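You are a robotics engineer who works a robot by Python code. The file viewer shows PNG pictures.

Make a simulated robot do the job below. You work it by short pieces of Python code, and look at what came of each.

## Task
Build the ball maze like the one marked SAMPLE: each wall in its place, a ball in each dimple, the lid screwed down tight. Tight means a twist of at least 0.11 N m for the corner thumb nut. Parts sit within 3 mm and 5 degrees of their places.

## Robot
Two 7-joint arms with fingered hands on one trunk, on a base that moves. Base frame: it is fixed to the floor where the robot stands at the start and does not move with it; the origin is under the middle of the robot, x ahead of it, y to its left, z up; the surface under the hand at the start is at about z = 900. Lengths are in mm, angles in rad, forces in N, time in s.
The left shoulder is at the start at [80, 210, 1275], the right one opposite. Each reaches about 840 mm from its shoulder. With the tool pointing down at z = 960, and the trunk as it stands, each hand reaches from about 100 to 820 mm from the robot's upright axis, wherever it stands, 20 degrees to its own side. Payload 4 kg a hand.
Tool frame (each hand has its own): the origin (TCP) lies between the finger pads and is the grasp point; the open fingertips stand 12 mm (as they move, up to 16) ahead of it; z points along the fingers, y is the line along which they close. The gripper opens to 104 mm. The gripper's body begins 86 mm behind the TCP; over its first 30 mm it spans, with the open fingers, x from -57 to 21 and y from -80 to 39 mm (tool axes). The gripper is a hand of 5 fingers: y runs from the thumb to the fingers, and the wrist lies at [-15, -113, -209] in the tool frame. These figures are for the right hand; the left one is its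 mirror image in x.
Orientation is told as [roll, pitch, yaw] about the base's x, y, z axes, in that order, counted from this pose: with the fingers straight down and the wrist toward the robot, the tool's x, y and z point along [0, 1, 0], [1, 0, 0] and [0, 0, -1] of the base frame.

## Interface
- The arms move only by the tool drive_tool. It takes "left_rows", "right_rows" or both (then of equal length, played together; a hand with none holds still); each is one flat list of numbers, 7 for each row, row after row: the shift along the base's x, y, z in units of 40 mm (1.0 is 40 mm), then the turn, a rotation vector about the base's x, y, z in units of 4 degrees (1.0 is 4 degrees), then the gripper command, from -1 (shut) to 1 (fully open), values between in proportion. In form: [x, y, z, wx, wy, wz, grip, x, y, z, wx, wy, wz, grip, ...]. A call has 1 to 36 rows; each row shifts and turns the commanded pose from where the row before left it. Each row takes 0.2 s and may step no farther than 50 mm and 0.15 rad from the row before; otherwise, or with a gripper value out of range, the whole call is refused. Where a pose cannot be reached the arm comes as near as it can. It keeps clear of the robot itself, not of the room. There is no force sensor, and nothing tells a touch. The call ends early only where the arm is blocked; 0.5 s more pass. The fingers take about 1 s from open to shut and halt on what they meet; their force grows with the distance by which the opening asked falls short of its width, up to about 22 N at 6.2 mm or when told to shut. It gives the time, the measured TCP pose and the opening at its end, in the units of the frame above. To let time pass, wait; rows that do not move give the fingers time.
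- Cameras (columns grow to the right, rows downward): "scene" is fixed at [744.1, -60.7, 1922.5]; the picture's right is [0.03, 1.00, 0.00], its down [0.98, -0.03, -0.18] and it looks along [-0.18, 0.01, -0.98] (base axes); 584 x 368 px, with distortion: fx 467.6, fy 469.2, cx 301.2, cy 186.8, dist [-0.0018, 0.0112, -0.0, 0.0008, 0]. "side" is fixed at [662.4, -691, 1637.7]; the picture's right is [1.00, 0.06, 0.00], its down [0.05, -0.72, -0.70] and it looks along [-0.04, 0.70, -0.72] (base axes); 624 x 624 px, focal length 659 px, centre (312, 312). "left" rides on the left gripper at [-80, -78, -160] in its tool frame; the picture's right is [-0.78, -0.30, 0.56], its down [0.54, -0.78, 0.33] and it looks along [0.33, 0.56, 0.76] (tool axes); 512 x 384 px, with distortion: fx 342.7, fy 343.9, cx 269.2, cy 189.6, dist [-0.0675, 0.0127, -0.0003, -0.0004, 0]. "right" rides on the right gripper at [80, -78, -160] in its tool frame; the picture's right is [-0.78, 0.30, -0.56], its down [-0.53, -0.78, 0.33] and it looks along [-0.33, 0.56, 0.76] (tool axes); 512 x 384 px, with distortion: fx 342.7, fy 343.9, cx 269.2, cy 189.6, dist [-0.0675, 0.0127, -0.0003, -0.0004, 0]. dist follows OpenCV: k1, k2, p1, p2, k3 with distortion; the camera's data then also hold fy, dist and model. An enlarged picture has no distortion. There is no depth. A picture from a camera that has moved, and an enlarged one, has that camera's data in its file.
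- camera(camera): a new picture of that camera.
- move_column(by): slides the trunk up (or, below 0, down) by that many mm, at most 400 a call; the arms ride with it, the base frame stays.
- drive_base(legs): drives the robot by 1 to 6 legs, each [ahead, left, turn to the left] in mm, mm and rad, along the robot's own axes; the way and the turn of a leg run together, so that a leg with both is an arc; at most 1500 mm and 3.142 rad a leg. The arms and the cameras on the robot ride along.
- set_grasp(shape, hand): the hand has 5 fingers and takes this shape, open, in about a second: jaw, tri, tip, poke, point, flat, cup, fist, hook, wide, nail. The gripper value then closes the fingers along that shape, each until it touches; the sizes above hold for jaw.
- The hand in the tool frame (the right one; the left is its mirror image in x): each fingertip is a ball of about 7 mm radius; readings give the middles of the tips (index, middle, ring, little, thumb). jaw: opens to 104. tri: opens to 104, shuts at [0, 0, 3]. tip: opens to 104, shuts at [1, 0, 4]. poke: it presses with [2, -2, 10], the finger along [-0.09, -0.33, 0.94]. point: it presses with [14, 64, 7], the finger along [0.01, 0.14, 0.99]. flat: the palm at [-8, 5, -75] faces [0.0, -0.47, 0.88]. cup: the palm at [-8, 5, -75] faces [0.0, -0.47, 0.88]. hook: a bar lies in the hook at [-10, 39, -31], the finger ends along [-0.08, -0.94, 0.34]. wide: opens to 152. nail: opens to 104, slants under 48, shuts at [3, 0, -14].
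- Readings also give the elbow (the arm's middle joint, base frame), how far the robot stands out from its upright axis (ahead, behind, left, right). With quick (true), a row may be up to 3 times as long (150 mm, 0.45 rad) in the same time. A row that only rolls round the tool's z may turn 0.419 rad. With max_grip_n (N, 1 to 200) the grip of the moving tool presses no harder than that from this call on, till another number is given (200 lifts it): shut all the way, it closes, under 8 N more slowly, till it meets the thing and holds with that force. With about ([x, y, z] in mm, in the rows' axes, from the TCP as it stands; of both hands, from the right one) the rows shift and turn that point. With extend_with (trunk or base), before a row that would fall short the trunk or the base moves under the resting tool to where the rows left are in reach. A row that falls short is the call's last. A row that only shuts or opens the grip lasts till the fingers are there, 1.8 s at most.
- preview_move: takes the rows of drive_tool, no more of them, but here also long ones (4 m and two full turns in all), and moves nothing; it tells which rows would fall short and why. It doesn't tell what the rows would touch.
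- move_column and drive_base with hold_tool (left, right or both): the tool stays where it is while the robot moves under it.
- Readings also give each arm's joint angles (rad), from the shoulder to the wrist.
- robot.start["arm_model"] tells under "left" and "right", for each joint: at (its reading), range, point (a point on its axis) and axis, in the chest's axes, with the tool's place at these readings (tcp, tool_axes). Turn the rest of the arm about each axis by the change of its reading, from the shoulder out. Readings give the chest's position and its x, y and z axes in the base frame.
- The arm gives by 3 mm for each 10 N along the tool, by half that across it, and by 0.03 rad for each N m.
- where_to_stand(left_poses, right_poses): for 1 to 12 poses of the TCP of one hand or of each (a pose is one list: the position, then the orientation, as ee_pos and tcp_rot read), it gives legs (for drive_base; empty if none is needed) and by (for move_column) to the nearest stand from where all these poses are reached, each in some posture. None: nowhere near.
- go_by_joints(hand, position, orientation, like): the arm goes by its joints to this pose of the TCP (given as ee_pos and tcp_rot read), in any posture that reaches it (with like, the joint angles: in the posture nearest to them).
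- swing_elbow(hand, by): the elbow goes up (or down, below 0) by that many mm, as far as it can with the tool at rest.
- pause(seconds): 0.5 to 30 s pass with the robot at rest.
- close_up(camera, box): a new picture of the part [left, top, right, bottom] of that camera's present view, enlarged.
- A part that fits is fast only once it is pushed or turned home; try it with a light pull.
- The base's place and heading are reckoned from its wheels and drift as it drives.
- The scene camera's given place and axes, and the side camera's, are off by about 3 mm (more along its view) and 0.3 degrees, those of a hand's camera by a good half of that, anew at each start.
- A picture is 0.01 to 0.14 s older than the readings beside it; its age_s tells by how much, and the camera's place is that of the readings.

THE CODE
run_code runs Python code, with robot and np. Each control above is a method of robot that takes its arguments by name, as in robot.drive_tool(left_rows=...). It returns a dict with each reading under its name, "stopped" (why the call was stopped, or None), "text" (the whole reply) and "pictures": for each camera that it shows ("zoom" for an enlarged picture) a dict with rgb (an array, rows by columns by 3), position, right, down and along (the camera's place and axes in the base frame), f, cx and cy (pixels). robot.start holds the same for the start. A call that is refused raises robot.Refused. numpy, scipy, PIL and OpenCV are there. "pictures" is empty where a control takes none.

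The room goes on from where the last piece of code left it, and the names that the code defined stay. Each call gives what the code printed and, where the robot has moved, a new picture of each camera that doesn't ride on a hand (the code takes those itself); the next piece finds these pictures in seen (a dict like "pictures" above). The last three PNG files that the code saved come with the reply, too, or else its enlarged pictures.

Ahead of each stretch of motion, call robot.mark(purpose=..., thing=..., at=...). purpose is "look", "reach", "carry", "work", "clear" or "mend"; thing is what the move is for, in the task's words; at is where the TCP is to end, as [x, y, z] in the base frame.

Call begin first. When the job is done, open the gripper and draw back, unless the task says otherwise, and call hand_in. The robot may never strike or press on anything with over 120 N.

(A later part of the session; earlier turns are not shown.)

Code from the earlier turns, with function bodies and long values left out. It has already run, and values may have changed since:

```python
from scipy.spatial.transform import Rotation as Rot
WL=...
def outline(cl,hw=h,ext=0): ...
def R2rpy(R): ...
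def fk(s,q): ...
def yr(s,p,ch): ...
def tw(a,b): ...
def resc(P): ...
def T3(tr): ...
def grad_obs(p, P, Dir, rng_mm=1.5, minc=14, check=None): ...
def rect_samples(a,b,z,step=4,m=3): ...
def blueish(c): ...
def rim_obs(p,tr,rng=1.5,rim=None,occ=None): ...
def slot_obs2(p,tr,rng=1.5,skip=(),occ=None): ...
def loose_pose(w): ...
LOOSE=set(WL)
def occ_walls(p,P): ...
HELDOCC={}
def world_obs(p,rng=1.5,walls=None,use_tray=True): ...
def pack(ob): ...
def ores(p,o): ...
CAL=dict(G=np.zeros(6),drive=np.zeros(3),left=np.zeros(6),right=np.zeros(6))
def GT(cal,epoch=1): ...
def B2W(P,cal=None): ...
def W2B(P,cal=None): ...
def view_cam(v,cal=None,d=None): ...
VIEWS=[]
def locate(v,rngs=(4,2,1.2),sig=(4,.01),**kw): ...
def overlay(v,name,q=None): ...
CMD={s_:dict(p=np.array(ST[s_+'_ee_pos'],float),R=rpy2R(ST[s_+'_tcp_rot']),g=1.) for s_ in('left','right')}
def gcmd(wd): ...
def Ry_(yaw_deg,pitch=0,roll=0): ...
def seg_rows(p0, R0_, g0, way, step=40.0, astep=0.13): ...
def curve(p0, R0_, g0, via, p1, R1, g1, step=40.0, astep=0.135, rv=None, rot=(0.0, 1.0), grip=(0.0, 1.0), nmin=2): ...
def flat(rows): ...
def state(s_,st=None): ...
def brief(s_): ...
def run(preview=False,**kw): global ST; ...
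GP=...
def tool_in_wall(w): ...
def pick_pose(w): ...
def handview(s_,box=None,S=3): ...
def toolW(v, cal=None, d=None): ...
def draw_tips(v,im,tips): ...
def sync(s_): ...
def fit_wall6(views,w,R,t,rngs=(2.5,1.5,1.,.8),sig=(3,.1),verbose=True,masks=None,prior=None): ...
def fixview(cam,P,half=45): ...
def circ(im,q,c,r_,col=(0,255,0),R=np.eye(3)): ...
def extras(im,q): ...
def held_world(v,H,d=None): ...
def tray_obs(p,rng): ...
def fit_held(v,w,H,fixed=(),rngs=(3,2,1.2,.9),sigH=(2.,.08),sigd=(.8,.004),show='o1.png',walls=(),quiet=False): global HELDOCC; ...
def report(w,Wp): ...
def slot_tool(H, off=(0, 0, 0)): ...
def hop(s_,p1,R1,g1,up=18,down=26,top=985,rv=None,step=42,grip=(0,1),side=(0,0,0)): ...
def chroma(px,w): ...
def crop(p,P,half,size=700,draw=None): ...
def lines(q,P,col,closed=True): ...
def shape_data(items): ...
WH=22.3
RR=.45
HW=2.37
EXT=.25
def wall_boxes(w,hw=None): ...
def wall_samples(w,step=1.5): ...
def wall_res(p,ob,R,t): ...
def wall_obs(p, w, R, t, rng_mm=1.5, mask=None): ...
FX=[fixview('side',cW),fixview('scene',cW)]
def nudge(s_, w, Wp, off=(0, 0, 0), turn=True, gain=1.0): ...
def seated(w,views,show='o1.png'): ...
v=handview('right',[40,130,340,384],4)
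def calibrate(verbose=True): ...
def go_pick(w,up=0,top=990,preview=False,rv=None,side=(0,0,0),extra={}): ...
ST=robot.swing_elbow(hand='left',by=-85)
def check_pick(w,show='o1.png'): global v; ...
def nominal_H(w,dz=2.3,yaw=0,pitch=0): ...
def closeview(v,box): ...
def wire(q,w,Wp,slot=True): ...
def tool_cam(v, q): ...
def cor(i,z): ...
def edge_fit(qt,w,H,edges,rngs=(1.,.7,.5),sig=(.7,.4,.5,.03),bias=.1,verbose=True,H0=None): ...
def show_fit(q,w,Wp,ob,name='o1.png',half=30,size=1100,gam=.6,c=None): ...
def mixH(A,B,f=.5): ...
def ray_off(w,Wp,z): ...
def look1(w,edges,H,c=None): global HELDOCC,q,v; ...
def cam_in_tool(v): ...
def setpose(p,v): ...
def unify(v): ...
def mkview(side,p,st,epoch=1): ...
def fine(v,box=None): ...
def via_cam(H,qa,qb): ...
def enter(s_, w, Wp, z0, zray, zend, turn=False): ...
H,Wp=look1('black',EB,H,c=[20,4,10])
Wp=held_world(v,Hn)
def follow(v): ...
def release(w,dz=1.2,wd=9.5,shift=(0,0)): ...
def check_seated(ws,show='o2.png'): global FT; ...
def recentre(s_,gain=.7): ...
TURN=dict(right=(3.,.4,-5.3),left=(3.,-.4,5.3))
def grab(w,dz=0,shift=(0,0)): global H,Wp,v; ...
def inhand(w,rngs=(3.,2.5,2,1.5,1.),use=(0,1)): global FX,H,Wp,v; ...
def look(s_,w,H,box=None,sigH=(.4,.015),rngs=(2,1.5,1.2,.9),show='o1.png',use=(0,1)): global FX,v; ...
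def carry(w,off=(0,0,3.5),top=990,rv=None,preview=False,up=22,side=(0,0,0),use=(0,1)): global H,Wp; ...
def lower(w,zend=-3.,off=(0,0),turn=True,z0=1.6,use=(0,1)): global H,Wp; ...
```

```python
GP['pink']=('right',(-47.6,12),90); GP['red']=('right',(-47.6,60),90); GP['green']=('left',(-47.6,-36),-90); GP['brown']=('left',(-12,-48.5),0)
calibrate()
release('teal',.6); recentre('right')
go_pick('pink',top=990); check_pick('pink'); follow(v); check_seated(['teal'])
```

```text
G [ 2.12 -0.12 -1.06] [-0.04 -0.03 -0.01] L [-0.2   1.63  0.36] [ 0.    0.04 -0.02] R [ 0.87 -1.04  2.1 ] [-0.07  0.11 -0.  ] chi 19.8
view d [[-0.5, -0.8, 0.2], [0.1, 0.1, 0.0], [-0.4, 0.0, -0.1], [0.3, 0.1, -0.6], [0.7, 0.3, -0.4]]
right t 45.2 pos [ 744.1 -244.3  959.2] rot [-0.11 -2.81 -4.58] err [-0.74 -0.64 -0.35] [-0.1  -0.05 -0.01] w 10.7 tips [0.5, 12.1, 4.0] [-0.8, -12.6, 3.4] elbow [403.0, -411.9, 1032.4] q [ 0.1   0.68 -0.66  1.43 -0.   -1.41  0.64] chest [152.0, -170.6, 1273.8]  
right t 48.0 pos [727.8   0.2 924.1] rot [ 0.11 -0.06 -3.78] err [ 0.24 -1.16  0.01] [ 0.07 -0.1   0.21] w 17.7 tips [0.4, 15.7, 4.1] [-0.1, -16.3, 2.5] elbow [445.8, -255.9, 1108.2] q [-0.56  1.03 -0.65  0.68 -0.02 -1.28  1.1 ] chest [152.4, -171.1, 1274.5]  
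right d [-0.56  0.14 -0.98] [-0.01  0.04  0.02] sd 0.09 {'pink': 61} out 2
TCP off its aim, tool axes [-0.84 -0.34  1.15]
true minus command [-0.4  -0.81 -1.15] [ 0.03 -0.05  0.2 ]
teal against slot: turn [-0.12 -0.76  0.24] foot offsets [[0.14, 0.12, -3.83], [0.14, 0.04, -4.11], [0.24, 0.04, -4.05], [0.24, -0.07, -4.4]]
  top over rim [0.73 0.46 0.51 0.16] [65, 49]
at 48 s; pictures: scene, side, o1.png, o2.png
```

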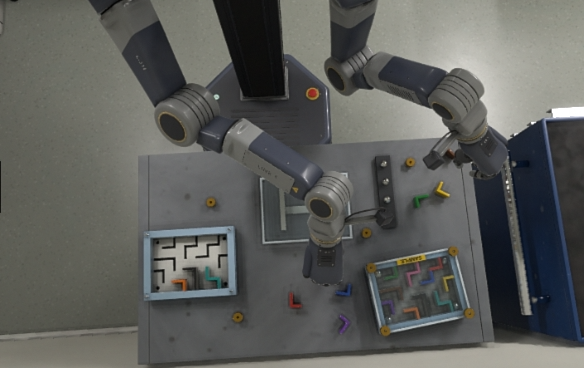

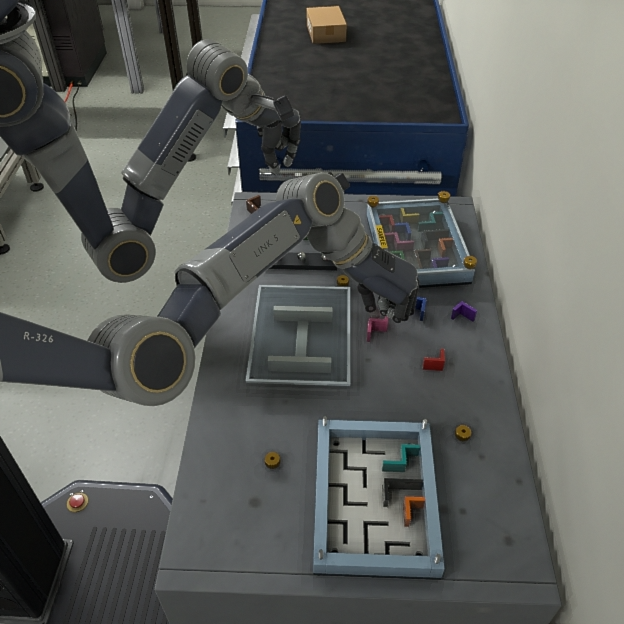

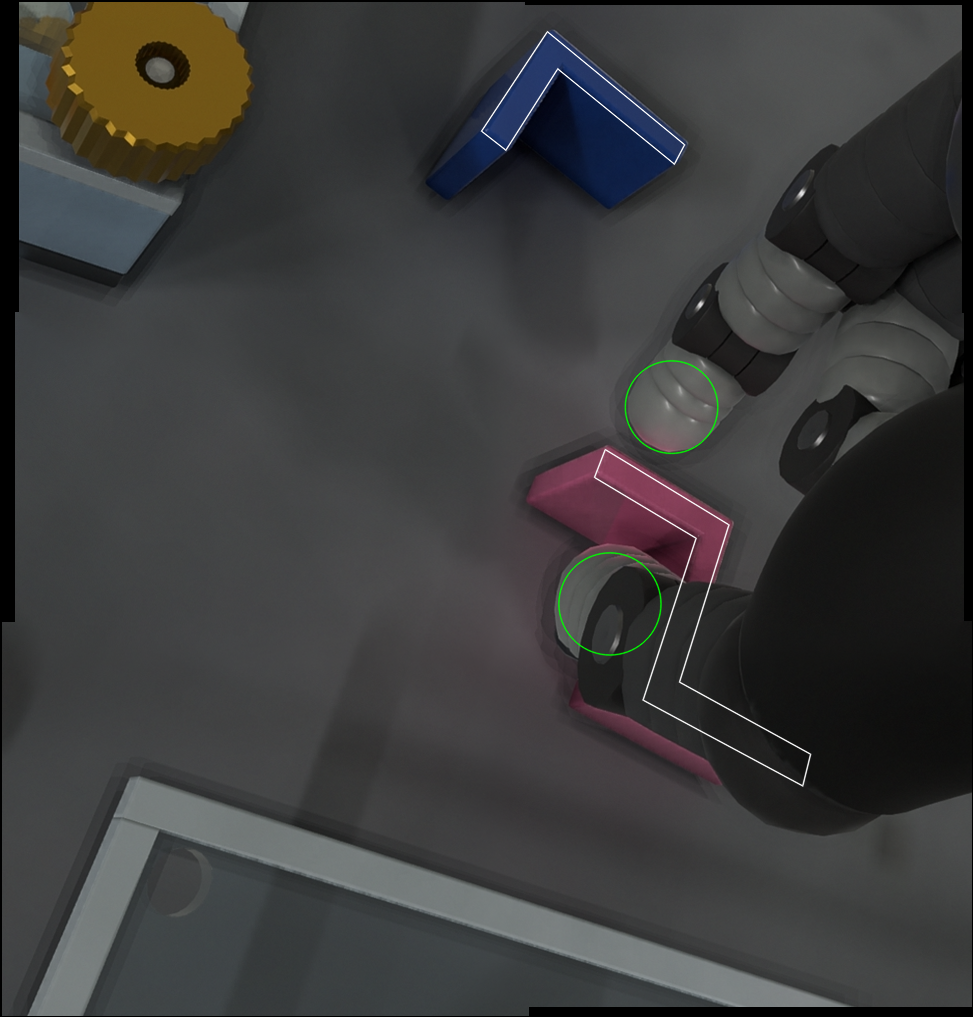

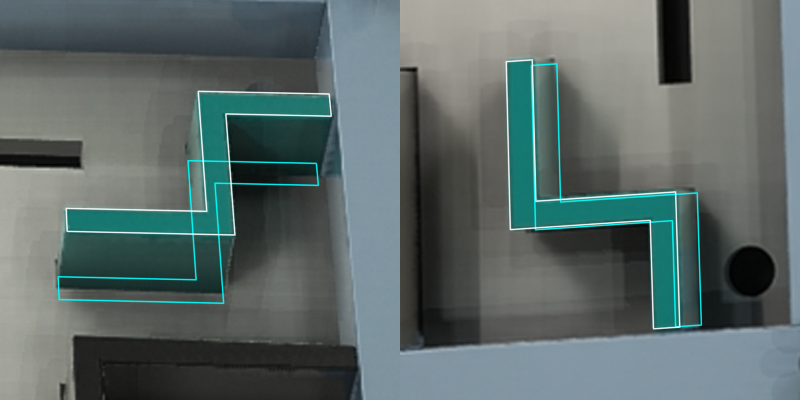

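```python
grab('pink',dz=.6,shift=(.8,0))
carry('pink',(1.,0,3.2),up=26,preview=True);
```

```text
right t 49.9 pos [727.5   1.1 925.4] rot [ 0.   -0.06 -3.78] err [ 0.16 -0.49  1.51] [-0.07 -0.05  0.07] w 1.7 tips [1.3, 6.2, 3.7] [0.9, -8.2, 3.3] elbow [445.8, -255.9, 1108.2] q [-0.56  1.03 -0.65  0.68 -0.02 -1.28  1.1 ] chest [152.4, -171.0, 1274.5]  
view d [-0.78 -0.2  -0.25] [ 0.    0.03 -0.  ] n world 0 rms 0.00 | in hand moved [ 0.64 -1.46  1.47] [ 2.11  0.52 -0.8 ] n 65 [73, 0] rms [0.05 0.08 0.  ] foot sd [0.23 0.36 0.39]
TCP in wall [ 0.71  0.56 22.14] wall turned in hand [ 5.14  0.95 -5.91]
view d [0. 0. 0.] [ 0. -0. -0.] n world 0 rms 0.00 | in hand moved [ 0.06 -0.07 -0.04] [-0.35 -0.29  0.  ] n 66 [] rms [0.05] foot sd [0.83 0.87 0.99]
hand only: TCP in wall [ 0.8   0.65 22.1 ]
[-0.64 -5.22 85.6 ]
20 rows: every row is in reach
right fingertips at the last pose, as now bent (base frame): [[663.0, -276.0, 936.0], [670.0, -292.0, 993.0], [687.0, -297.0, 1001.0], [698.0, -298.0, 1007.0], [663.0, -290.0, 936.0]]
at 50 s; pictures: scene, side, o1.png
```

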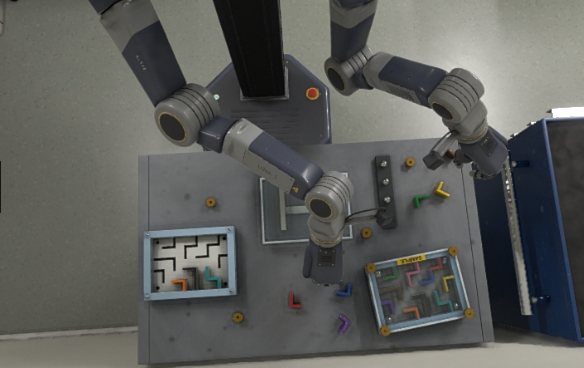

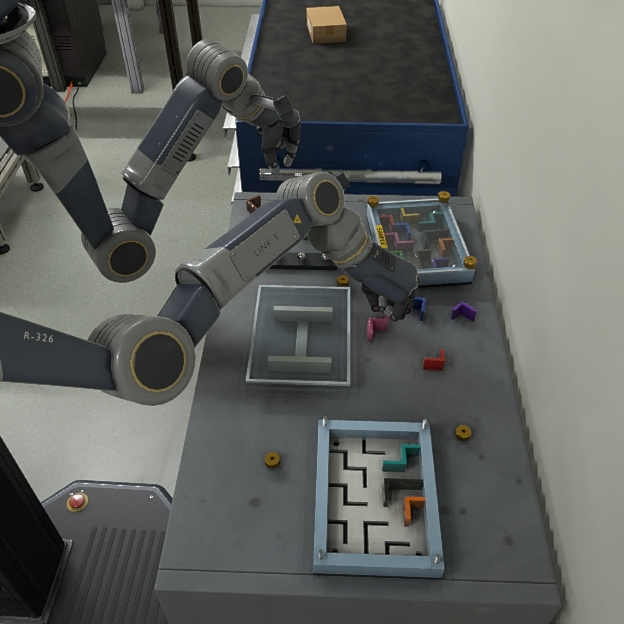

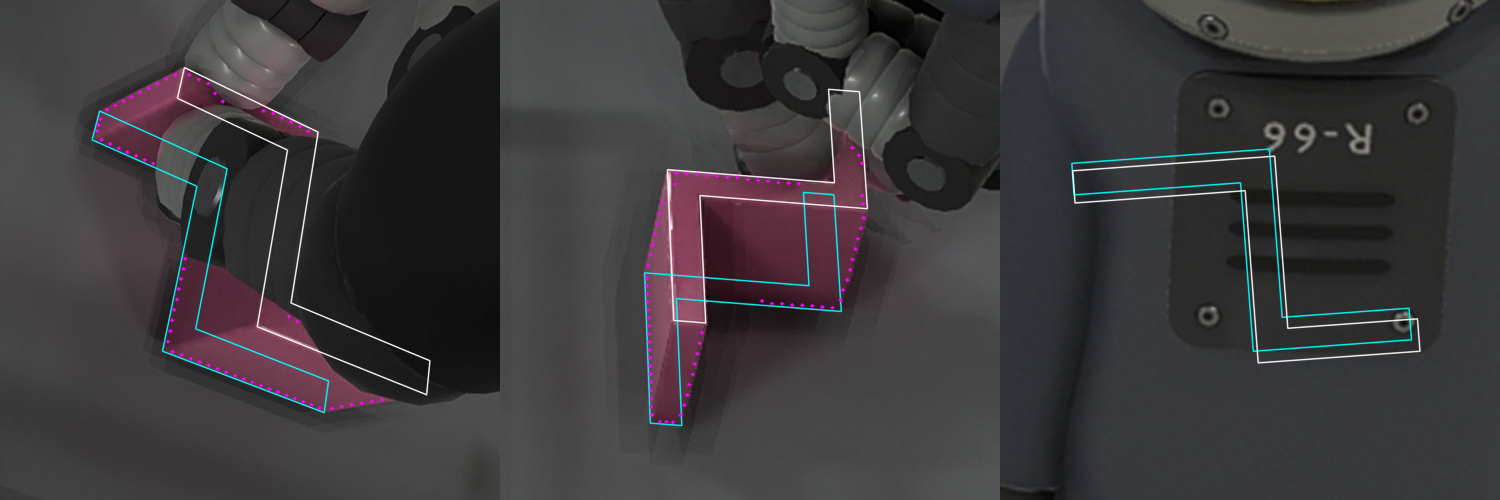

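```python
carry('pink',(1.3,0,3.2),up=26,top=995,use=(1,))
```

```text
right t 54.9 pos [ 662.8 -282.   939.8] rot [-0.52 -5.44 85.14] err [-1.01  0.18  1.3 ] [ 0.24  0.11 -0.45] w 2.3 tips [1.3, 6.2, 3.7] [0.9, -8.2, 3.3] elbow [386.2, -470.1, 1033.1] q [ 0.45  0.7  -0.63  1.28  1.12 -1.61 -1.2 ] chest [151.3, -171.4, 1273.6]  
view d [0.29 0.49 0.19] [-0.07 -0.12  0.06] n world 104 rms 0.02 | in hand moved [ 0.49 -0.27  0.25] [-0.92  0.11  1.55] n 54 [0] rms [0.07 0.  ] foot sd [0.23 0.16 0.36]
pink against slot: turn [ 1.1   0.12 -1.88] foot offsets [[0.45, 0.53, 3.57], [0.46, 1.39, 3.63], [1.25, 1.37, 4.09], [1.26, 2.04, 4.14]]
true minus command [0.49 1.57 1.21] [ 0.14 -0.03 -0.36]
at 55 s; pictures: scene, side, o1.png
```

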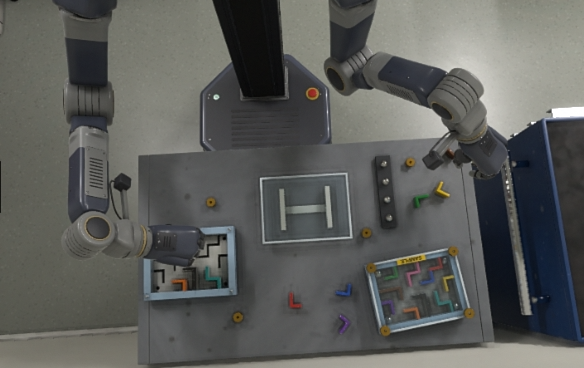

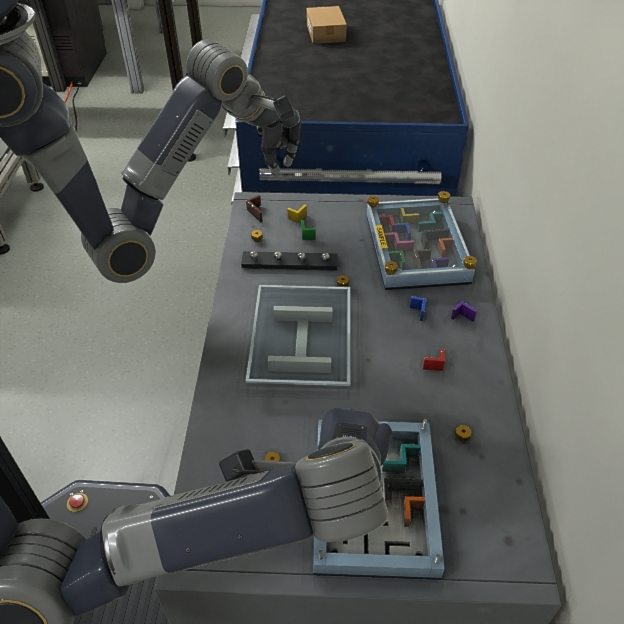

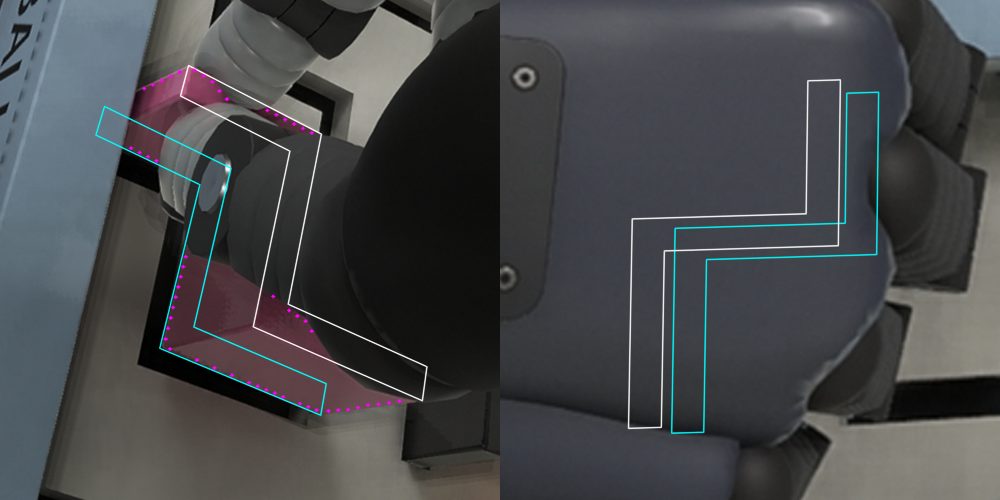

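```python
q=fine(v,[170,200,330,360]); qn=tool_cam(v,q)
o=outline(WL['pink'],HW-RR,EXT-RR); print(o)
show_fit(q,'pink',Wp,[],half=34,gam=.7)
```

```text
[[ -9.95 -10.08]
 [-34.08 -10.08]
 [-34.08  13.92]
 [-56.3   13.92]
 [-56.3   10.08]
 [-37.92  10.08]
 [-37.92 -13.92]
 [ -9.95 -13.92]]
at 55 s; pictures: o1.png
```

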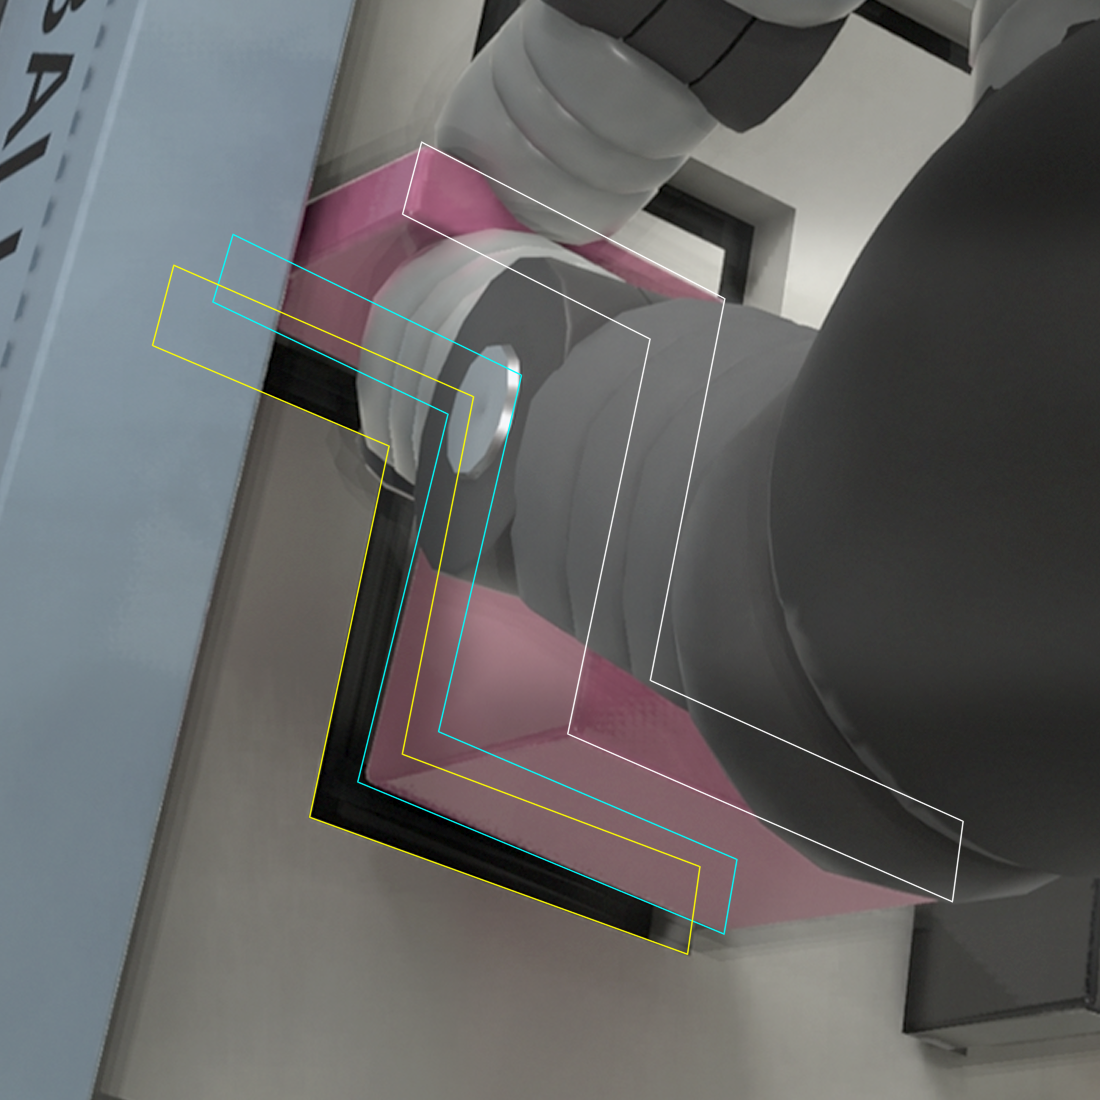

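```python
def Ed(w,spec):
    o=outline(WL[w],HW-RR,EXT-RR); out=[]
    for kind,i,j,t0,t1 in spec:
        if kind=='v': out.append(([*o[i],RR],[*o[i],WH-RR],t0,t1))
        else: z=RR if kind=='b' else WH-RR; out.append(([*o[i],z],[*o[j],z],t0,t1))
    return out
EP=Ed('pink',[('b',4,5,.32,.56),('b',5,6,.48,.95),('b',6,7,.05,.8),('v',7,0,.06,.8),('v',3,0,.55,.95),('t',3,2,.7,.9)])
for sg in((.5,.3,.4,.02),(3,3,3,.06)):
    Hn,ob=edge_fit(qn,'pink',H,EP,sig=sg,bias=0.); Wn=held_world(v,Hn); report('pink',Wn); print(-Hn[0].T@Hn[1]-[*GP['pink'][1],0])
    if sg[0]<1: H2=Hn; show_fit(q,'pink',Wn,ob,half=34,gam=.7)
```

```text
in hand moved [-0.12  0.06  0.  ] [ 0.17  0.13 -0.04] n 62 rms 0.06 sd [0.17 0.15 0.3 ]
pink against slot: turn [ 0.94  0.26 -1.83] foot offsets [[0.55, 0.55, 3.56], [0.56, 1.39, 3.68], [1.33, 1.37, 4.08], [1.34, 2.03, 4.17]]
[ 1.09  0.77 22.41]
in hand moved [-0.25  0.18  0.24] [0.3  0.12 0.06] n 62 rms 0.06 sd [0.33 0.31 0.67]
pink against slot: turn [ 0.82  0.27 -1.93] foot offsets [[0.65, 0.58, 3.38], [0.66, 1.46, 3.51], [1.47, 1.45, 3.85], [1.48, 2.14, 3.95]]
[ 0.94  0.63 22.64]
at 55 s; pictures: o1.png
```

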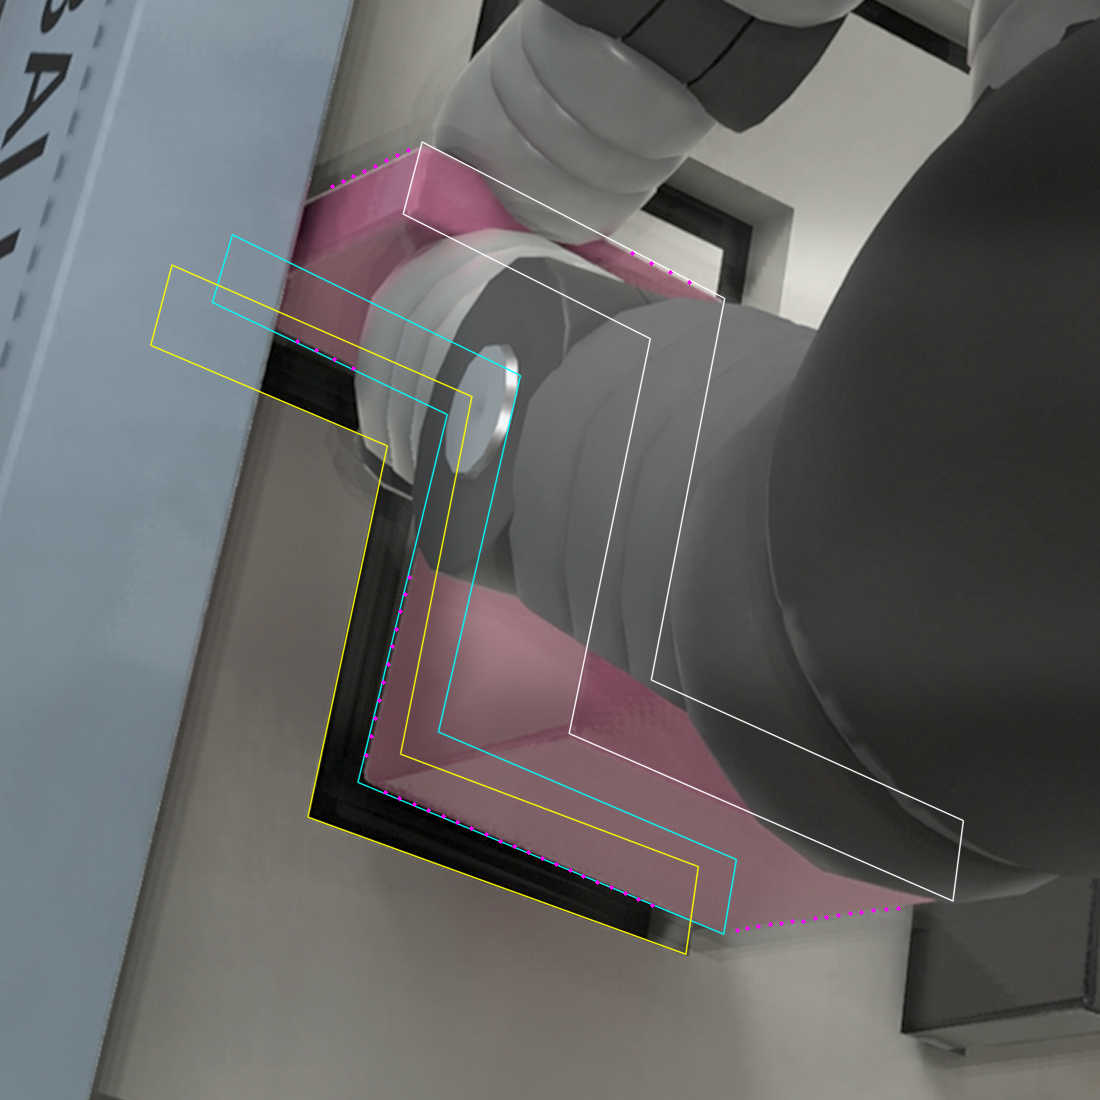

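```python
H=H2; Wp=held_world(v,H)
def look1(w,edges,H,box=None,sig=(.4,.25,.3,.015),half=34):
    global v,q,HELDOCC
    s_=GP[w][0]; v=handview(s_,[40,130,340,384] if s_=='right' else [195,130,495,384],4)
    HELDOCC={w:held_world(v,H)}; locate(v,rngs=(2.5,1.2,.8),sig=(1,.004),walls=[]); HELDOCC={}
    q=fine(v,box or ([170,200,330,360] if s_=='right' else [208,200,368,360]))
    Hn,ob=edge_fit(tool_cam(v,q),w,H,edges,sig=sig,bias=0.); Wp=held_world(v,Hn); report(w,Wp); show_fit(q,w,Wp,ob,half=half,gam=.7,size=800); follow(v)
    return Hn,Wp
def align(w,z0=1.6,off=(0,0)):
    s_=GP[w][0]; VIEWS.append(v); p0,R=nudge(s_,w,Wp,(*off,z0)); v['used']=True
    run(**{s_:[(p0,R,-1,1),(p0,R,-1,2)]})
align('pink'); H,Wp=look1('pink',EP,H)
```

```text
right t 55.6 pos [ 661.5 -283.1  937.1] rot [-0.57 -4.41 87.26] err [-0.89  0.45  1.13] [ 0.13  0.4  -0.16] w 2.3 tips [1.3, 6.2, 3.7] [0.9, -8.2, 3.3] elbow [389.7, -471.2, 1040.3] q [ 0.45  0.72 -0.64  1.27  1.12 -1.62 -1.22] chest [151.4, -171.4, 1273.6]  
right d [0.4  0.38 0.7 ] [-0.04 -0.07  0.07] sd 0.03 {'tray': 86} out 2
in hand moved [-0.07  0.02  0.05] [ 0.02  0.16 -0.02] n 61 rms 0.06 sd [0.15 0.12 0.24]
pink against slot: turn [-0.05  0.47  0.22] foot offsets [[0.1, 0.01, 1.13], [0.1, -0.09, 1.34], [0.01, -0.09, 1.32], [0.01, -0.17, 1.49]]
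true minus command [0.59 1.44 1.07] [ 0.09  0.28 -0.17]
at 56 s; pictures: scene, side, o1.png
```

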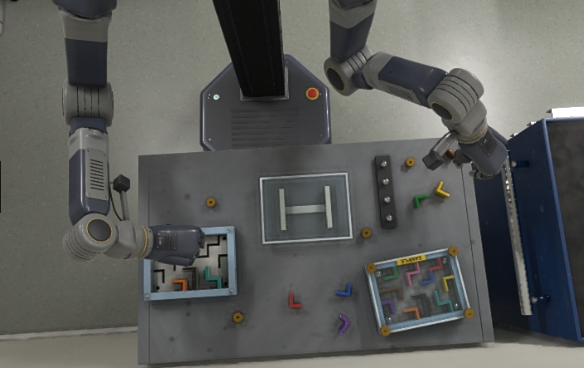

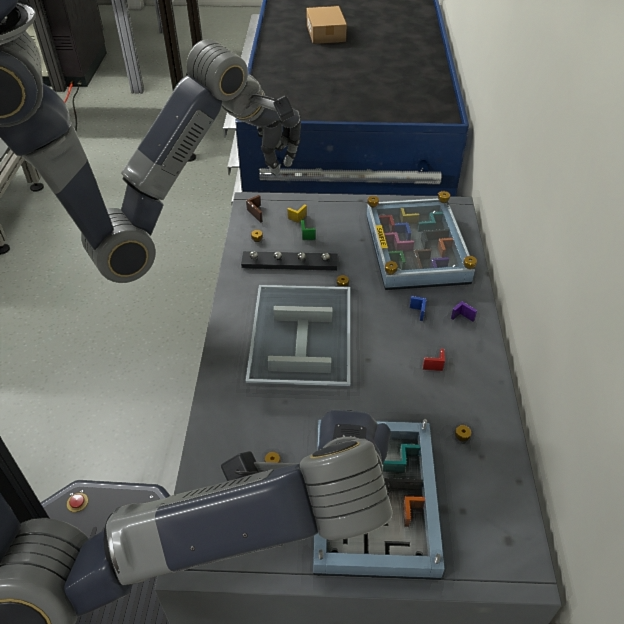

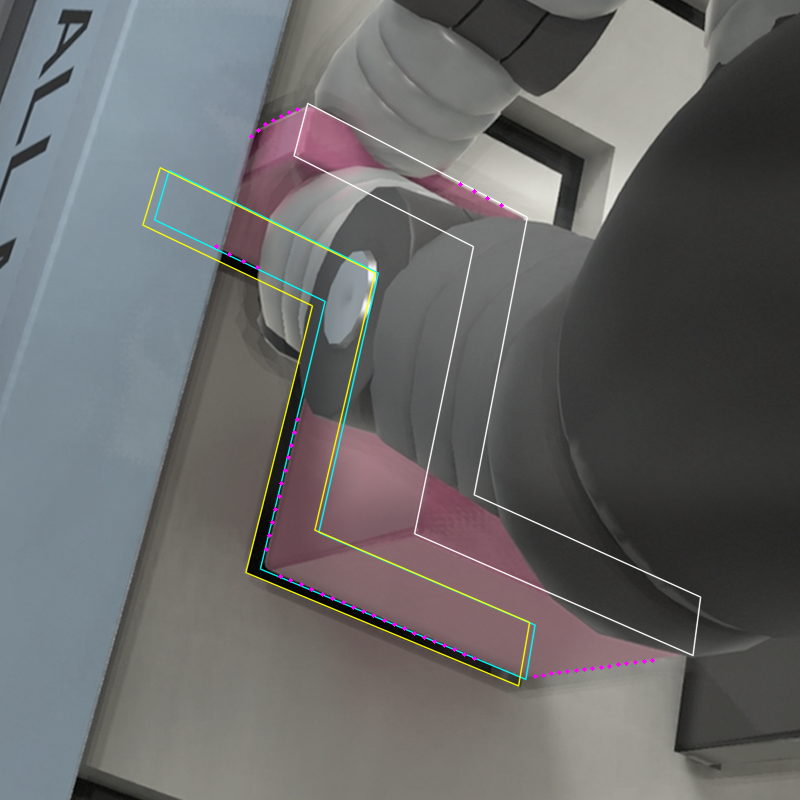

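```python
def down(w,dz):
    s_=GP[w][0]; c=CMD[s_]; p2=c['p']-[0,0,dz]; R=c['R']; robot.mark(purpose='carry',thing=w+' wall',at=p2.round(1).tolist())
    run(**{s_:[(p2,R,-1,3),(p2,R,-1,1)]})
down('pink',4.8)
H,Wp=look1('pink',[EP[i] for i in(3,4,5)],H)
```

```text
right t 56.5 pos [ 663.1 -283.   932.3] rot [-0.57 -4.41 87.26] err [0.71 0.55 1.13] [ 0.13  0.4  -0.16] w 2.3 tips [1.3, 6.2, 3.7] [0.9, -8.2, 3.3] elbow [386.3, -473.2, 1036.4] q [ 0.45  0.71 -0.64  1.26  1.11 -1.62 -1.23] chest [151.3, -171.4, 1273.6]  
right d [-0.02  0.52 -0.24] [-0.03 -0.12  0.03] sd 0.04 {'tray': 84} out 1
in hand moved [-0.12 -0.08  0.05] [-0.11 -0.03 -0.27] n 26 rms 0.03 sd [0.18 0.15 0.25]
pink against slot: turn [0.04 0.42 0.51] foot offsets [[0.11, -0.09, -3.48], [0.11, -0.33, -3.29], [-0.1, -0.33, -3.27], [-0.1, -0.51, -3.12]]
true minus command [0.35 1.2  1.33] [ 0.09  0.3  -0.14]
at 57 s; pictures: scene, side, o1.png
```

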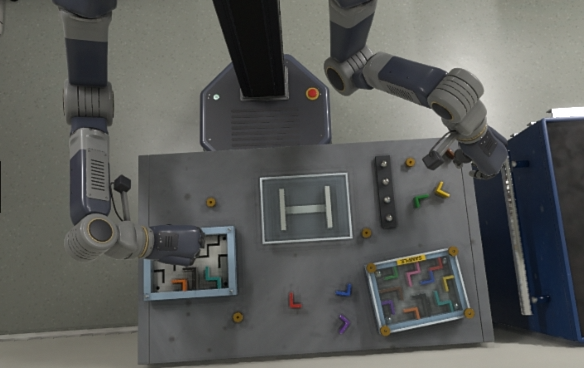

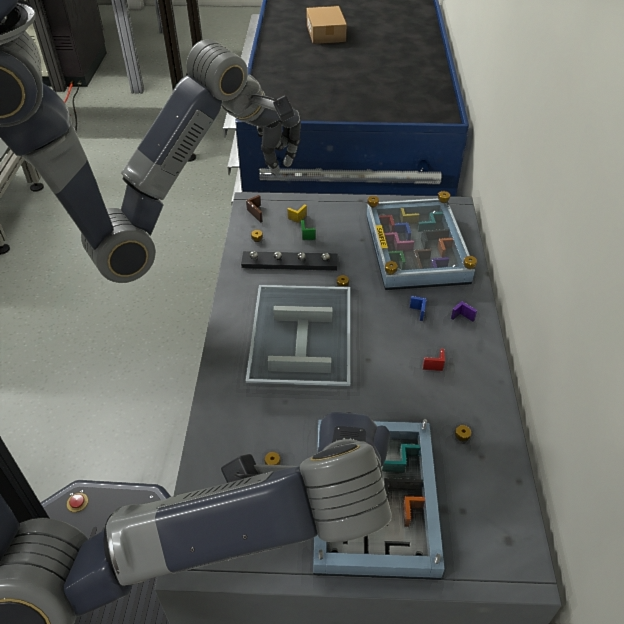

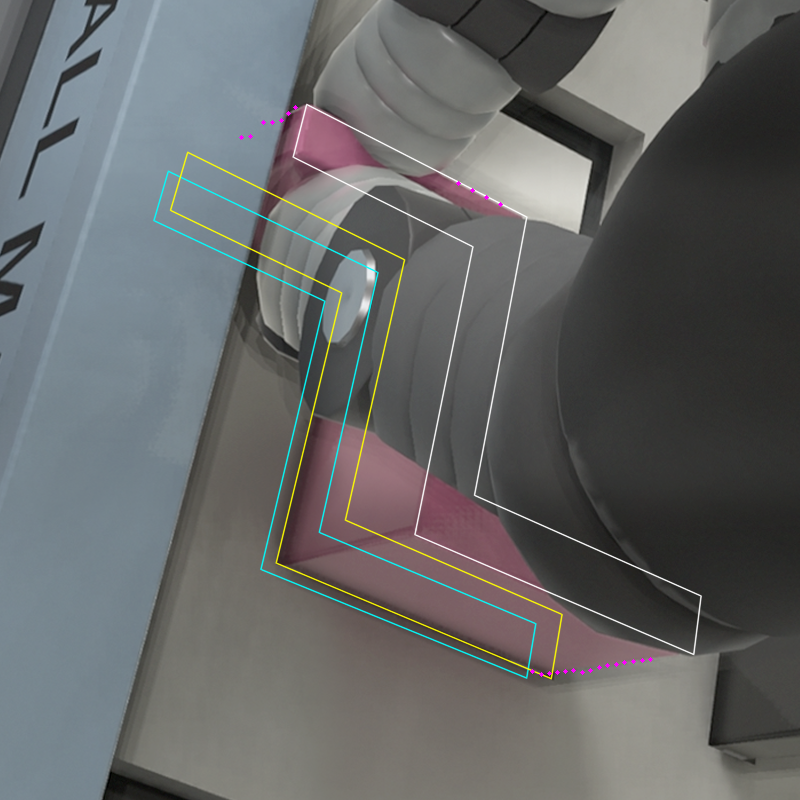

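```python
release('pink',.8); recentre('right')
go_pick('red',top=990,preview=True);
```

```text
right t 58.6 pos [ 662.6 -283.7  959.9] rot [-0.57 -4.41 87.26] err [ 0.21 -0.15  1.53] [ 0.13  0.4  -0.16] w 10.5 tips [1.7, 11.9, 4.5] [0.8, -13.0, 2.9] elbow [395.8, -475.7, 1040.1] q [ 0.44  0.74 -0.62  1.3   1.13 -1.66 -1.18] chest [151.3, -171.3, 1273.6]  
16 rows: every row is in reach
right fingertips at the last pose, as now bent (base frame): [[818.0, -70.0, 920.0], [802.0, -80.0, 971.0], [799.0, -96.0, 980.0], [798.0, -107.0, 987.0], [793.0, -71.0, 921.0]]
at 59 s; pictures: scene, side
```

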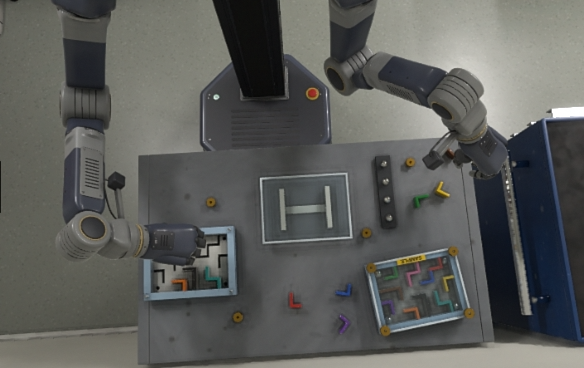

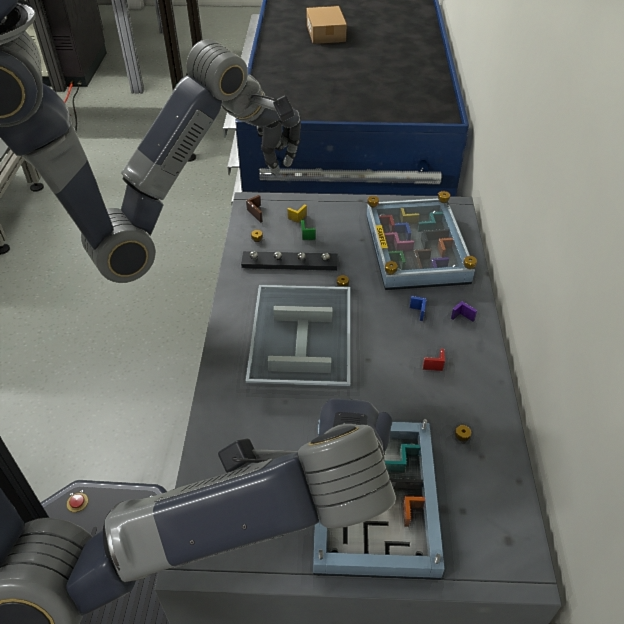

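```python
go_pick('red',top=990); check_pick('red'); follow(v); check_seated(['pink'])
```

```text
right t 62.6 pos [807.2 -72.9 925.8] rot [-0.23 -0.11 -0.86] err [ 1.15 -2.82  1.81] [-0.27 -0.14 -0.1 ] w 17.3 tips [0.2, 14.8, 4.6] [-0.2, -15.9, 3.2] elbow [470.3, -290.7, 1120.1] q [-0.41  1.09 -0.62  0.56  0.07 -1.1   0.86] chest [152.4, -171.1, 1274.5]  
right d [-0.26  0.26 -1.17] [-0.02  0.02  0.03] sd 0.08 {'red': 55} out 1
TCP off its aim, tool axes [-1.13  0.5  -0.66]
true minus command [ 0.48 -1.14  0.66] [-0.3  -0.16 -0.08]
pink against slot: turn [-0.62  0.87 -0.05] foot offsets [[-0.23, -0.25, -4.27], [-0.22, -0.22, -3.87], [-0.2, -0.22, -4.13], [-0.2, -0.2, -3.81]]
  top over rim [0.3  0.7  0.44 0.75] [61, 44]
at 63 s; pictures: scene, side, o1.png, o2.png
```

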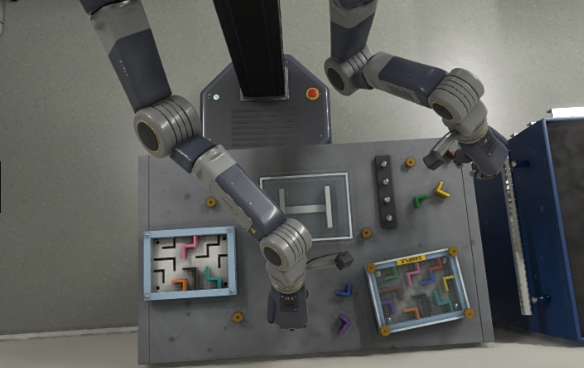

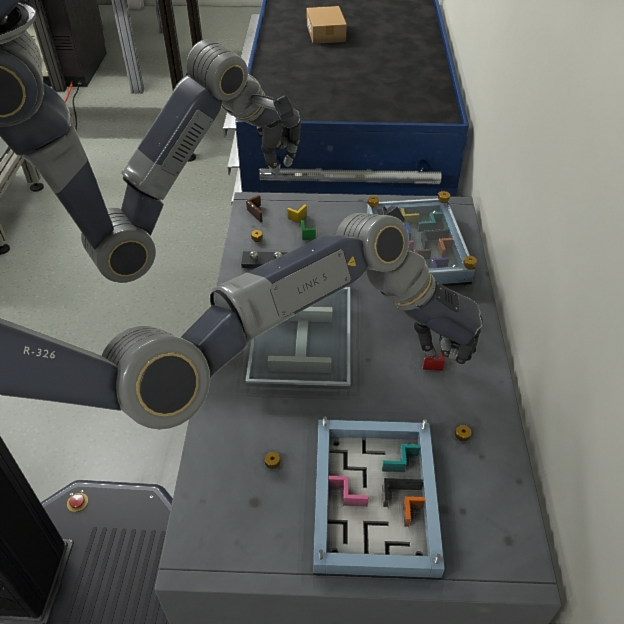

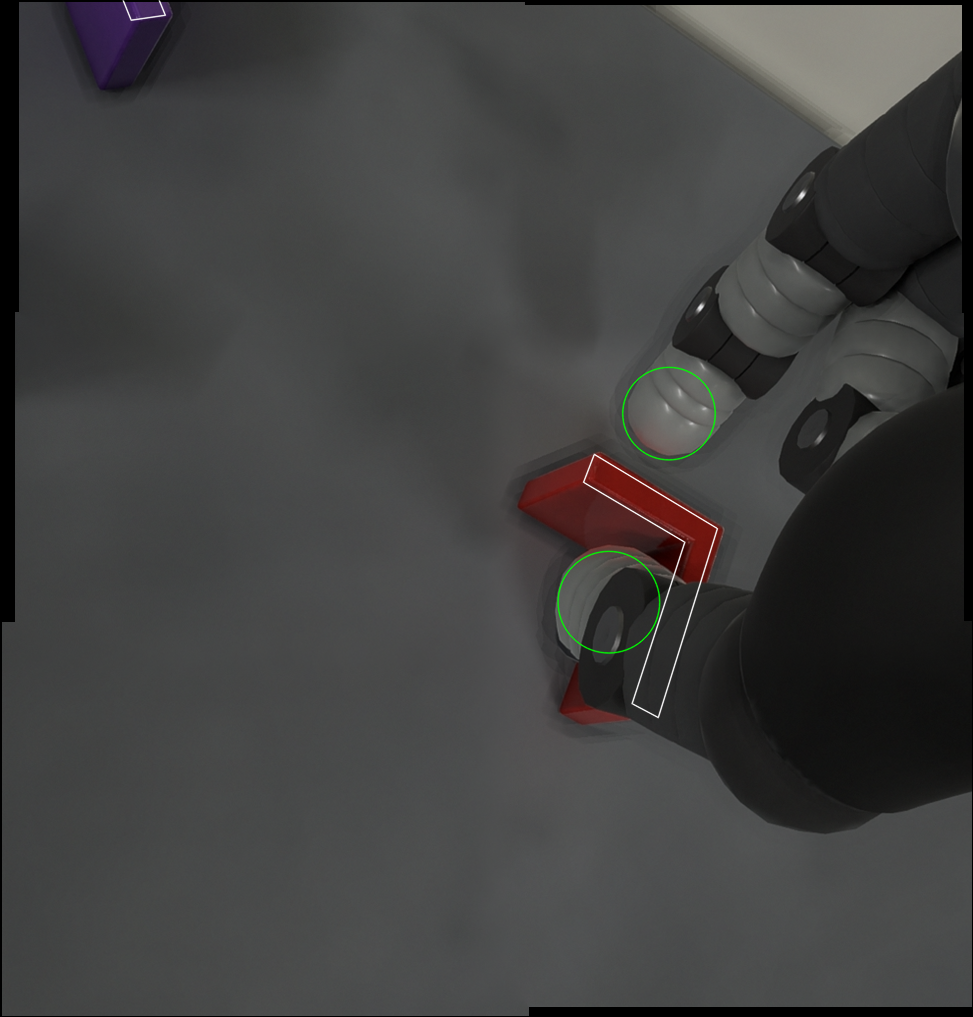

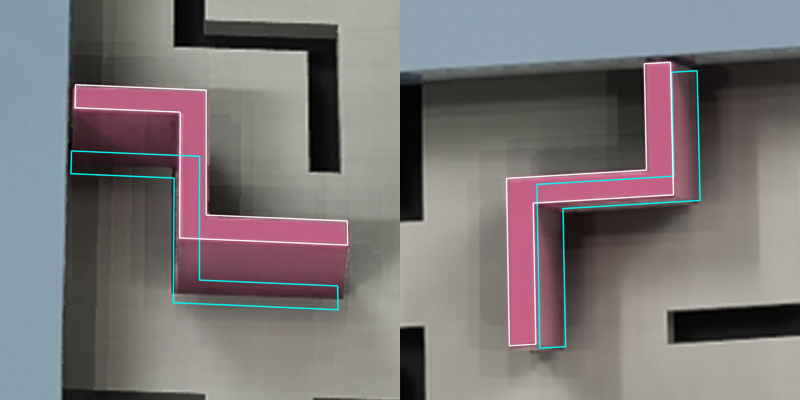

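```python
grab('red',dz=-.6,shift=(1.1,-.3))
carry('red',(1.3,0,3.2),up=26,top=1000,preview=True);
```

```text
right t 64.5 pos [805.6 -70.  924.6] rot [-0.23 -0.11 -0.86] err [-0.5  -0.23  0.75] [-0.06 -0.03 -0.04] w 2.3 tips [0.7, 6.3, 3.8] [-0.1, -9.6, 2.6] elbow [470.1, -288.2, 1119.7] q [-0.41  1.09 -0.62  0.56  0.06 -1.09  0.86] chest [152.4, -171.1, 1274.5]  
view d [-0.23 -0.02 -0.17] [0.02 0.   0.  ] n world 0 rms 0.00 | in hand moved [-0.27 -0.81  1.06] [ 0.02  0.6  -0.32] n 54 [58, 0] rms [0.1  0.08 0.  ] foot sd [0.24 0.34 0.41]
TCP in wall [-0.27  0.77 22.24] wall turned in hand [ 3.17  1.28 -5.71]
view d [0. 0. 0.] [-0.  0. -0.] n world 0 rms 0.00 | in hand moved [ 0.19 -0.1   0.18] [-0.79 -1.3   0.13] n 54 [] rms [0.05] foot sd [0.83 0.86 0.94]
hand only: TCP in wall [ 0.03  0.89 22.42]
[-1.09 -3.27 85.81]
19 rows: every row is in reach
right fingertips at the last pose, as now bent (base frame): [[661.0, -228.0, 935.0], [669.0, -241.0, 992.0], [685.0, -246.0, 1000.0], [695.0, -248.0, 1006.0], [661.0, -243.0, 935.0]]
at 64 s; pictures: scene, side, o1.png
```

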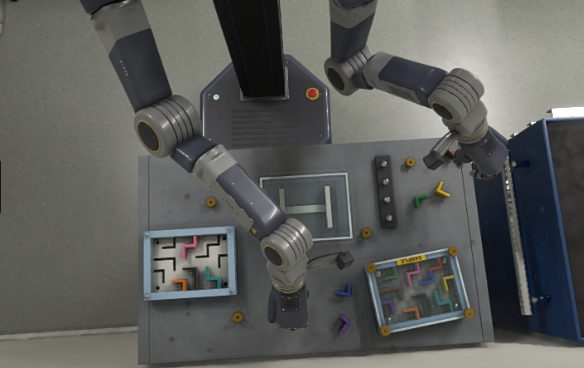

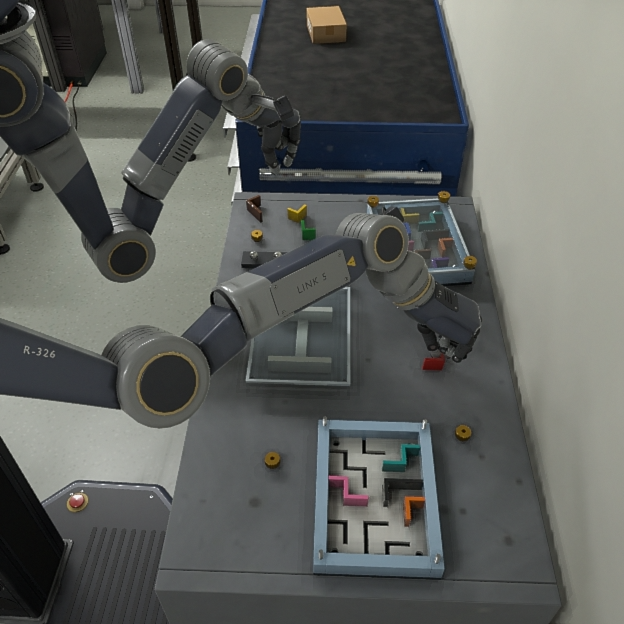

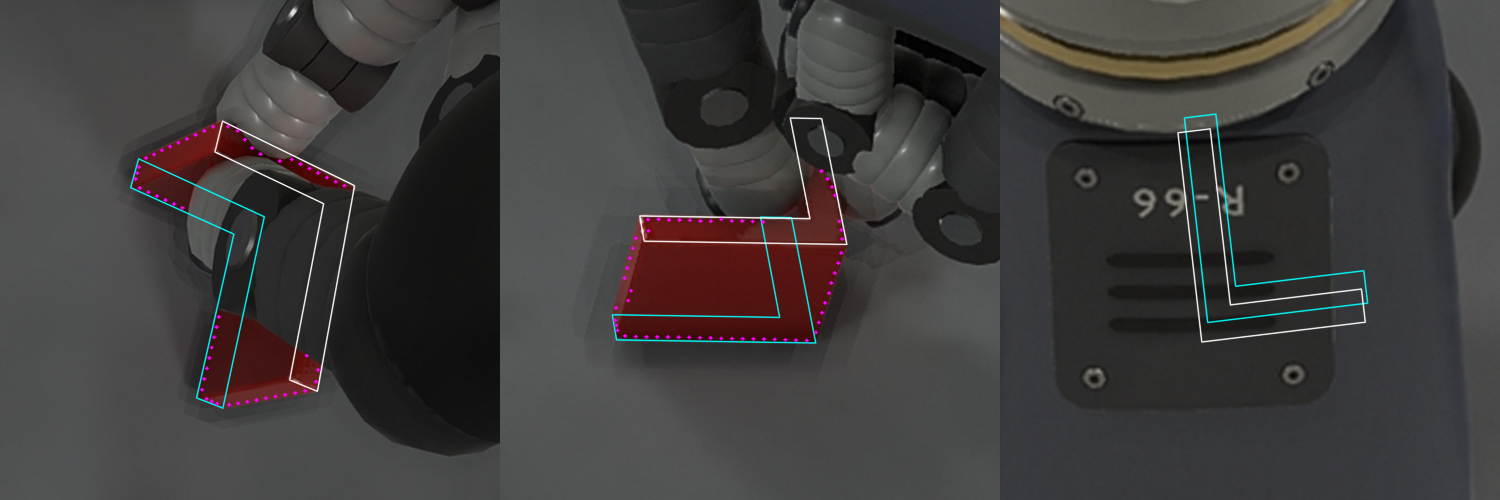

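```python
Hp=H
carry('red',(1.3,0,3.2),up=26,top=1000,use=())
print(outline(WL['red'],HW-RR,EXT-RR))
q=fine(v,[170,200,330,360]); show_fit(q,'red',Wp,[],half=30,gam=.7,size=900)
```

```text
right t 69.2 pos [ 662.5 -234.4  938.1] rot [-0.86 -3.38 85.83] err [ 0.93 -0.4  -0.54] [0.13 0.22 0.04] w 2.8 tips [0.7, 6.3, 3.8] [-0.5, -9.7, 1.4] elbow [393.7, -456.7, 1036.7] q [ 0.34  0.71 -0.65  1.3   1.06 -1.55 -1.1 ] chest [152.7, -171.6, 1273.3]  
view d [-0.34  0.63  0.33] [ 0.01 -0.06 -0.  ] n world 50 rms 0.02 | in hand moved [ 0.11 -0.38  0.08] [-0.25  0.01  0.46] n 40 [] rms [0.17] foot sd [0.29 0.21 0.45]
red against slot: turn [ 0.4   0.15 -0.46] foot offsets [[1.74, 0.22, 2.72], [1.95, 0.21, 2.9], [1.95, 0.38, 2.96]]
true minus command [ 0.85  0.55 -0.15] [ 0.13  0.14 -0.01]
[[-34.08  33.95]
 [-34.08  61.92]
 [-56.3   61.92]
 [-56.3   58.08]
 [-37.92  58.08]
 [-37.92  33.95]]
at 69 s; pictures: scene, side, o1.png
```

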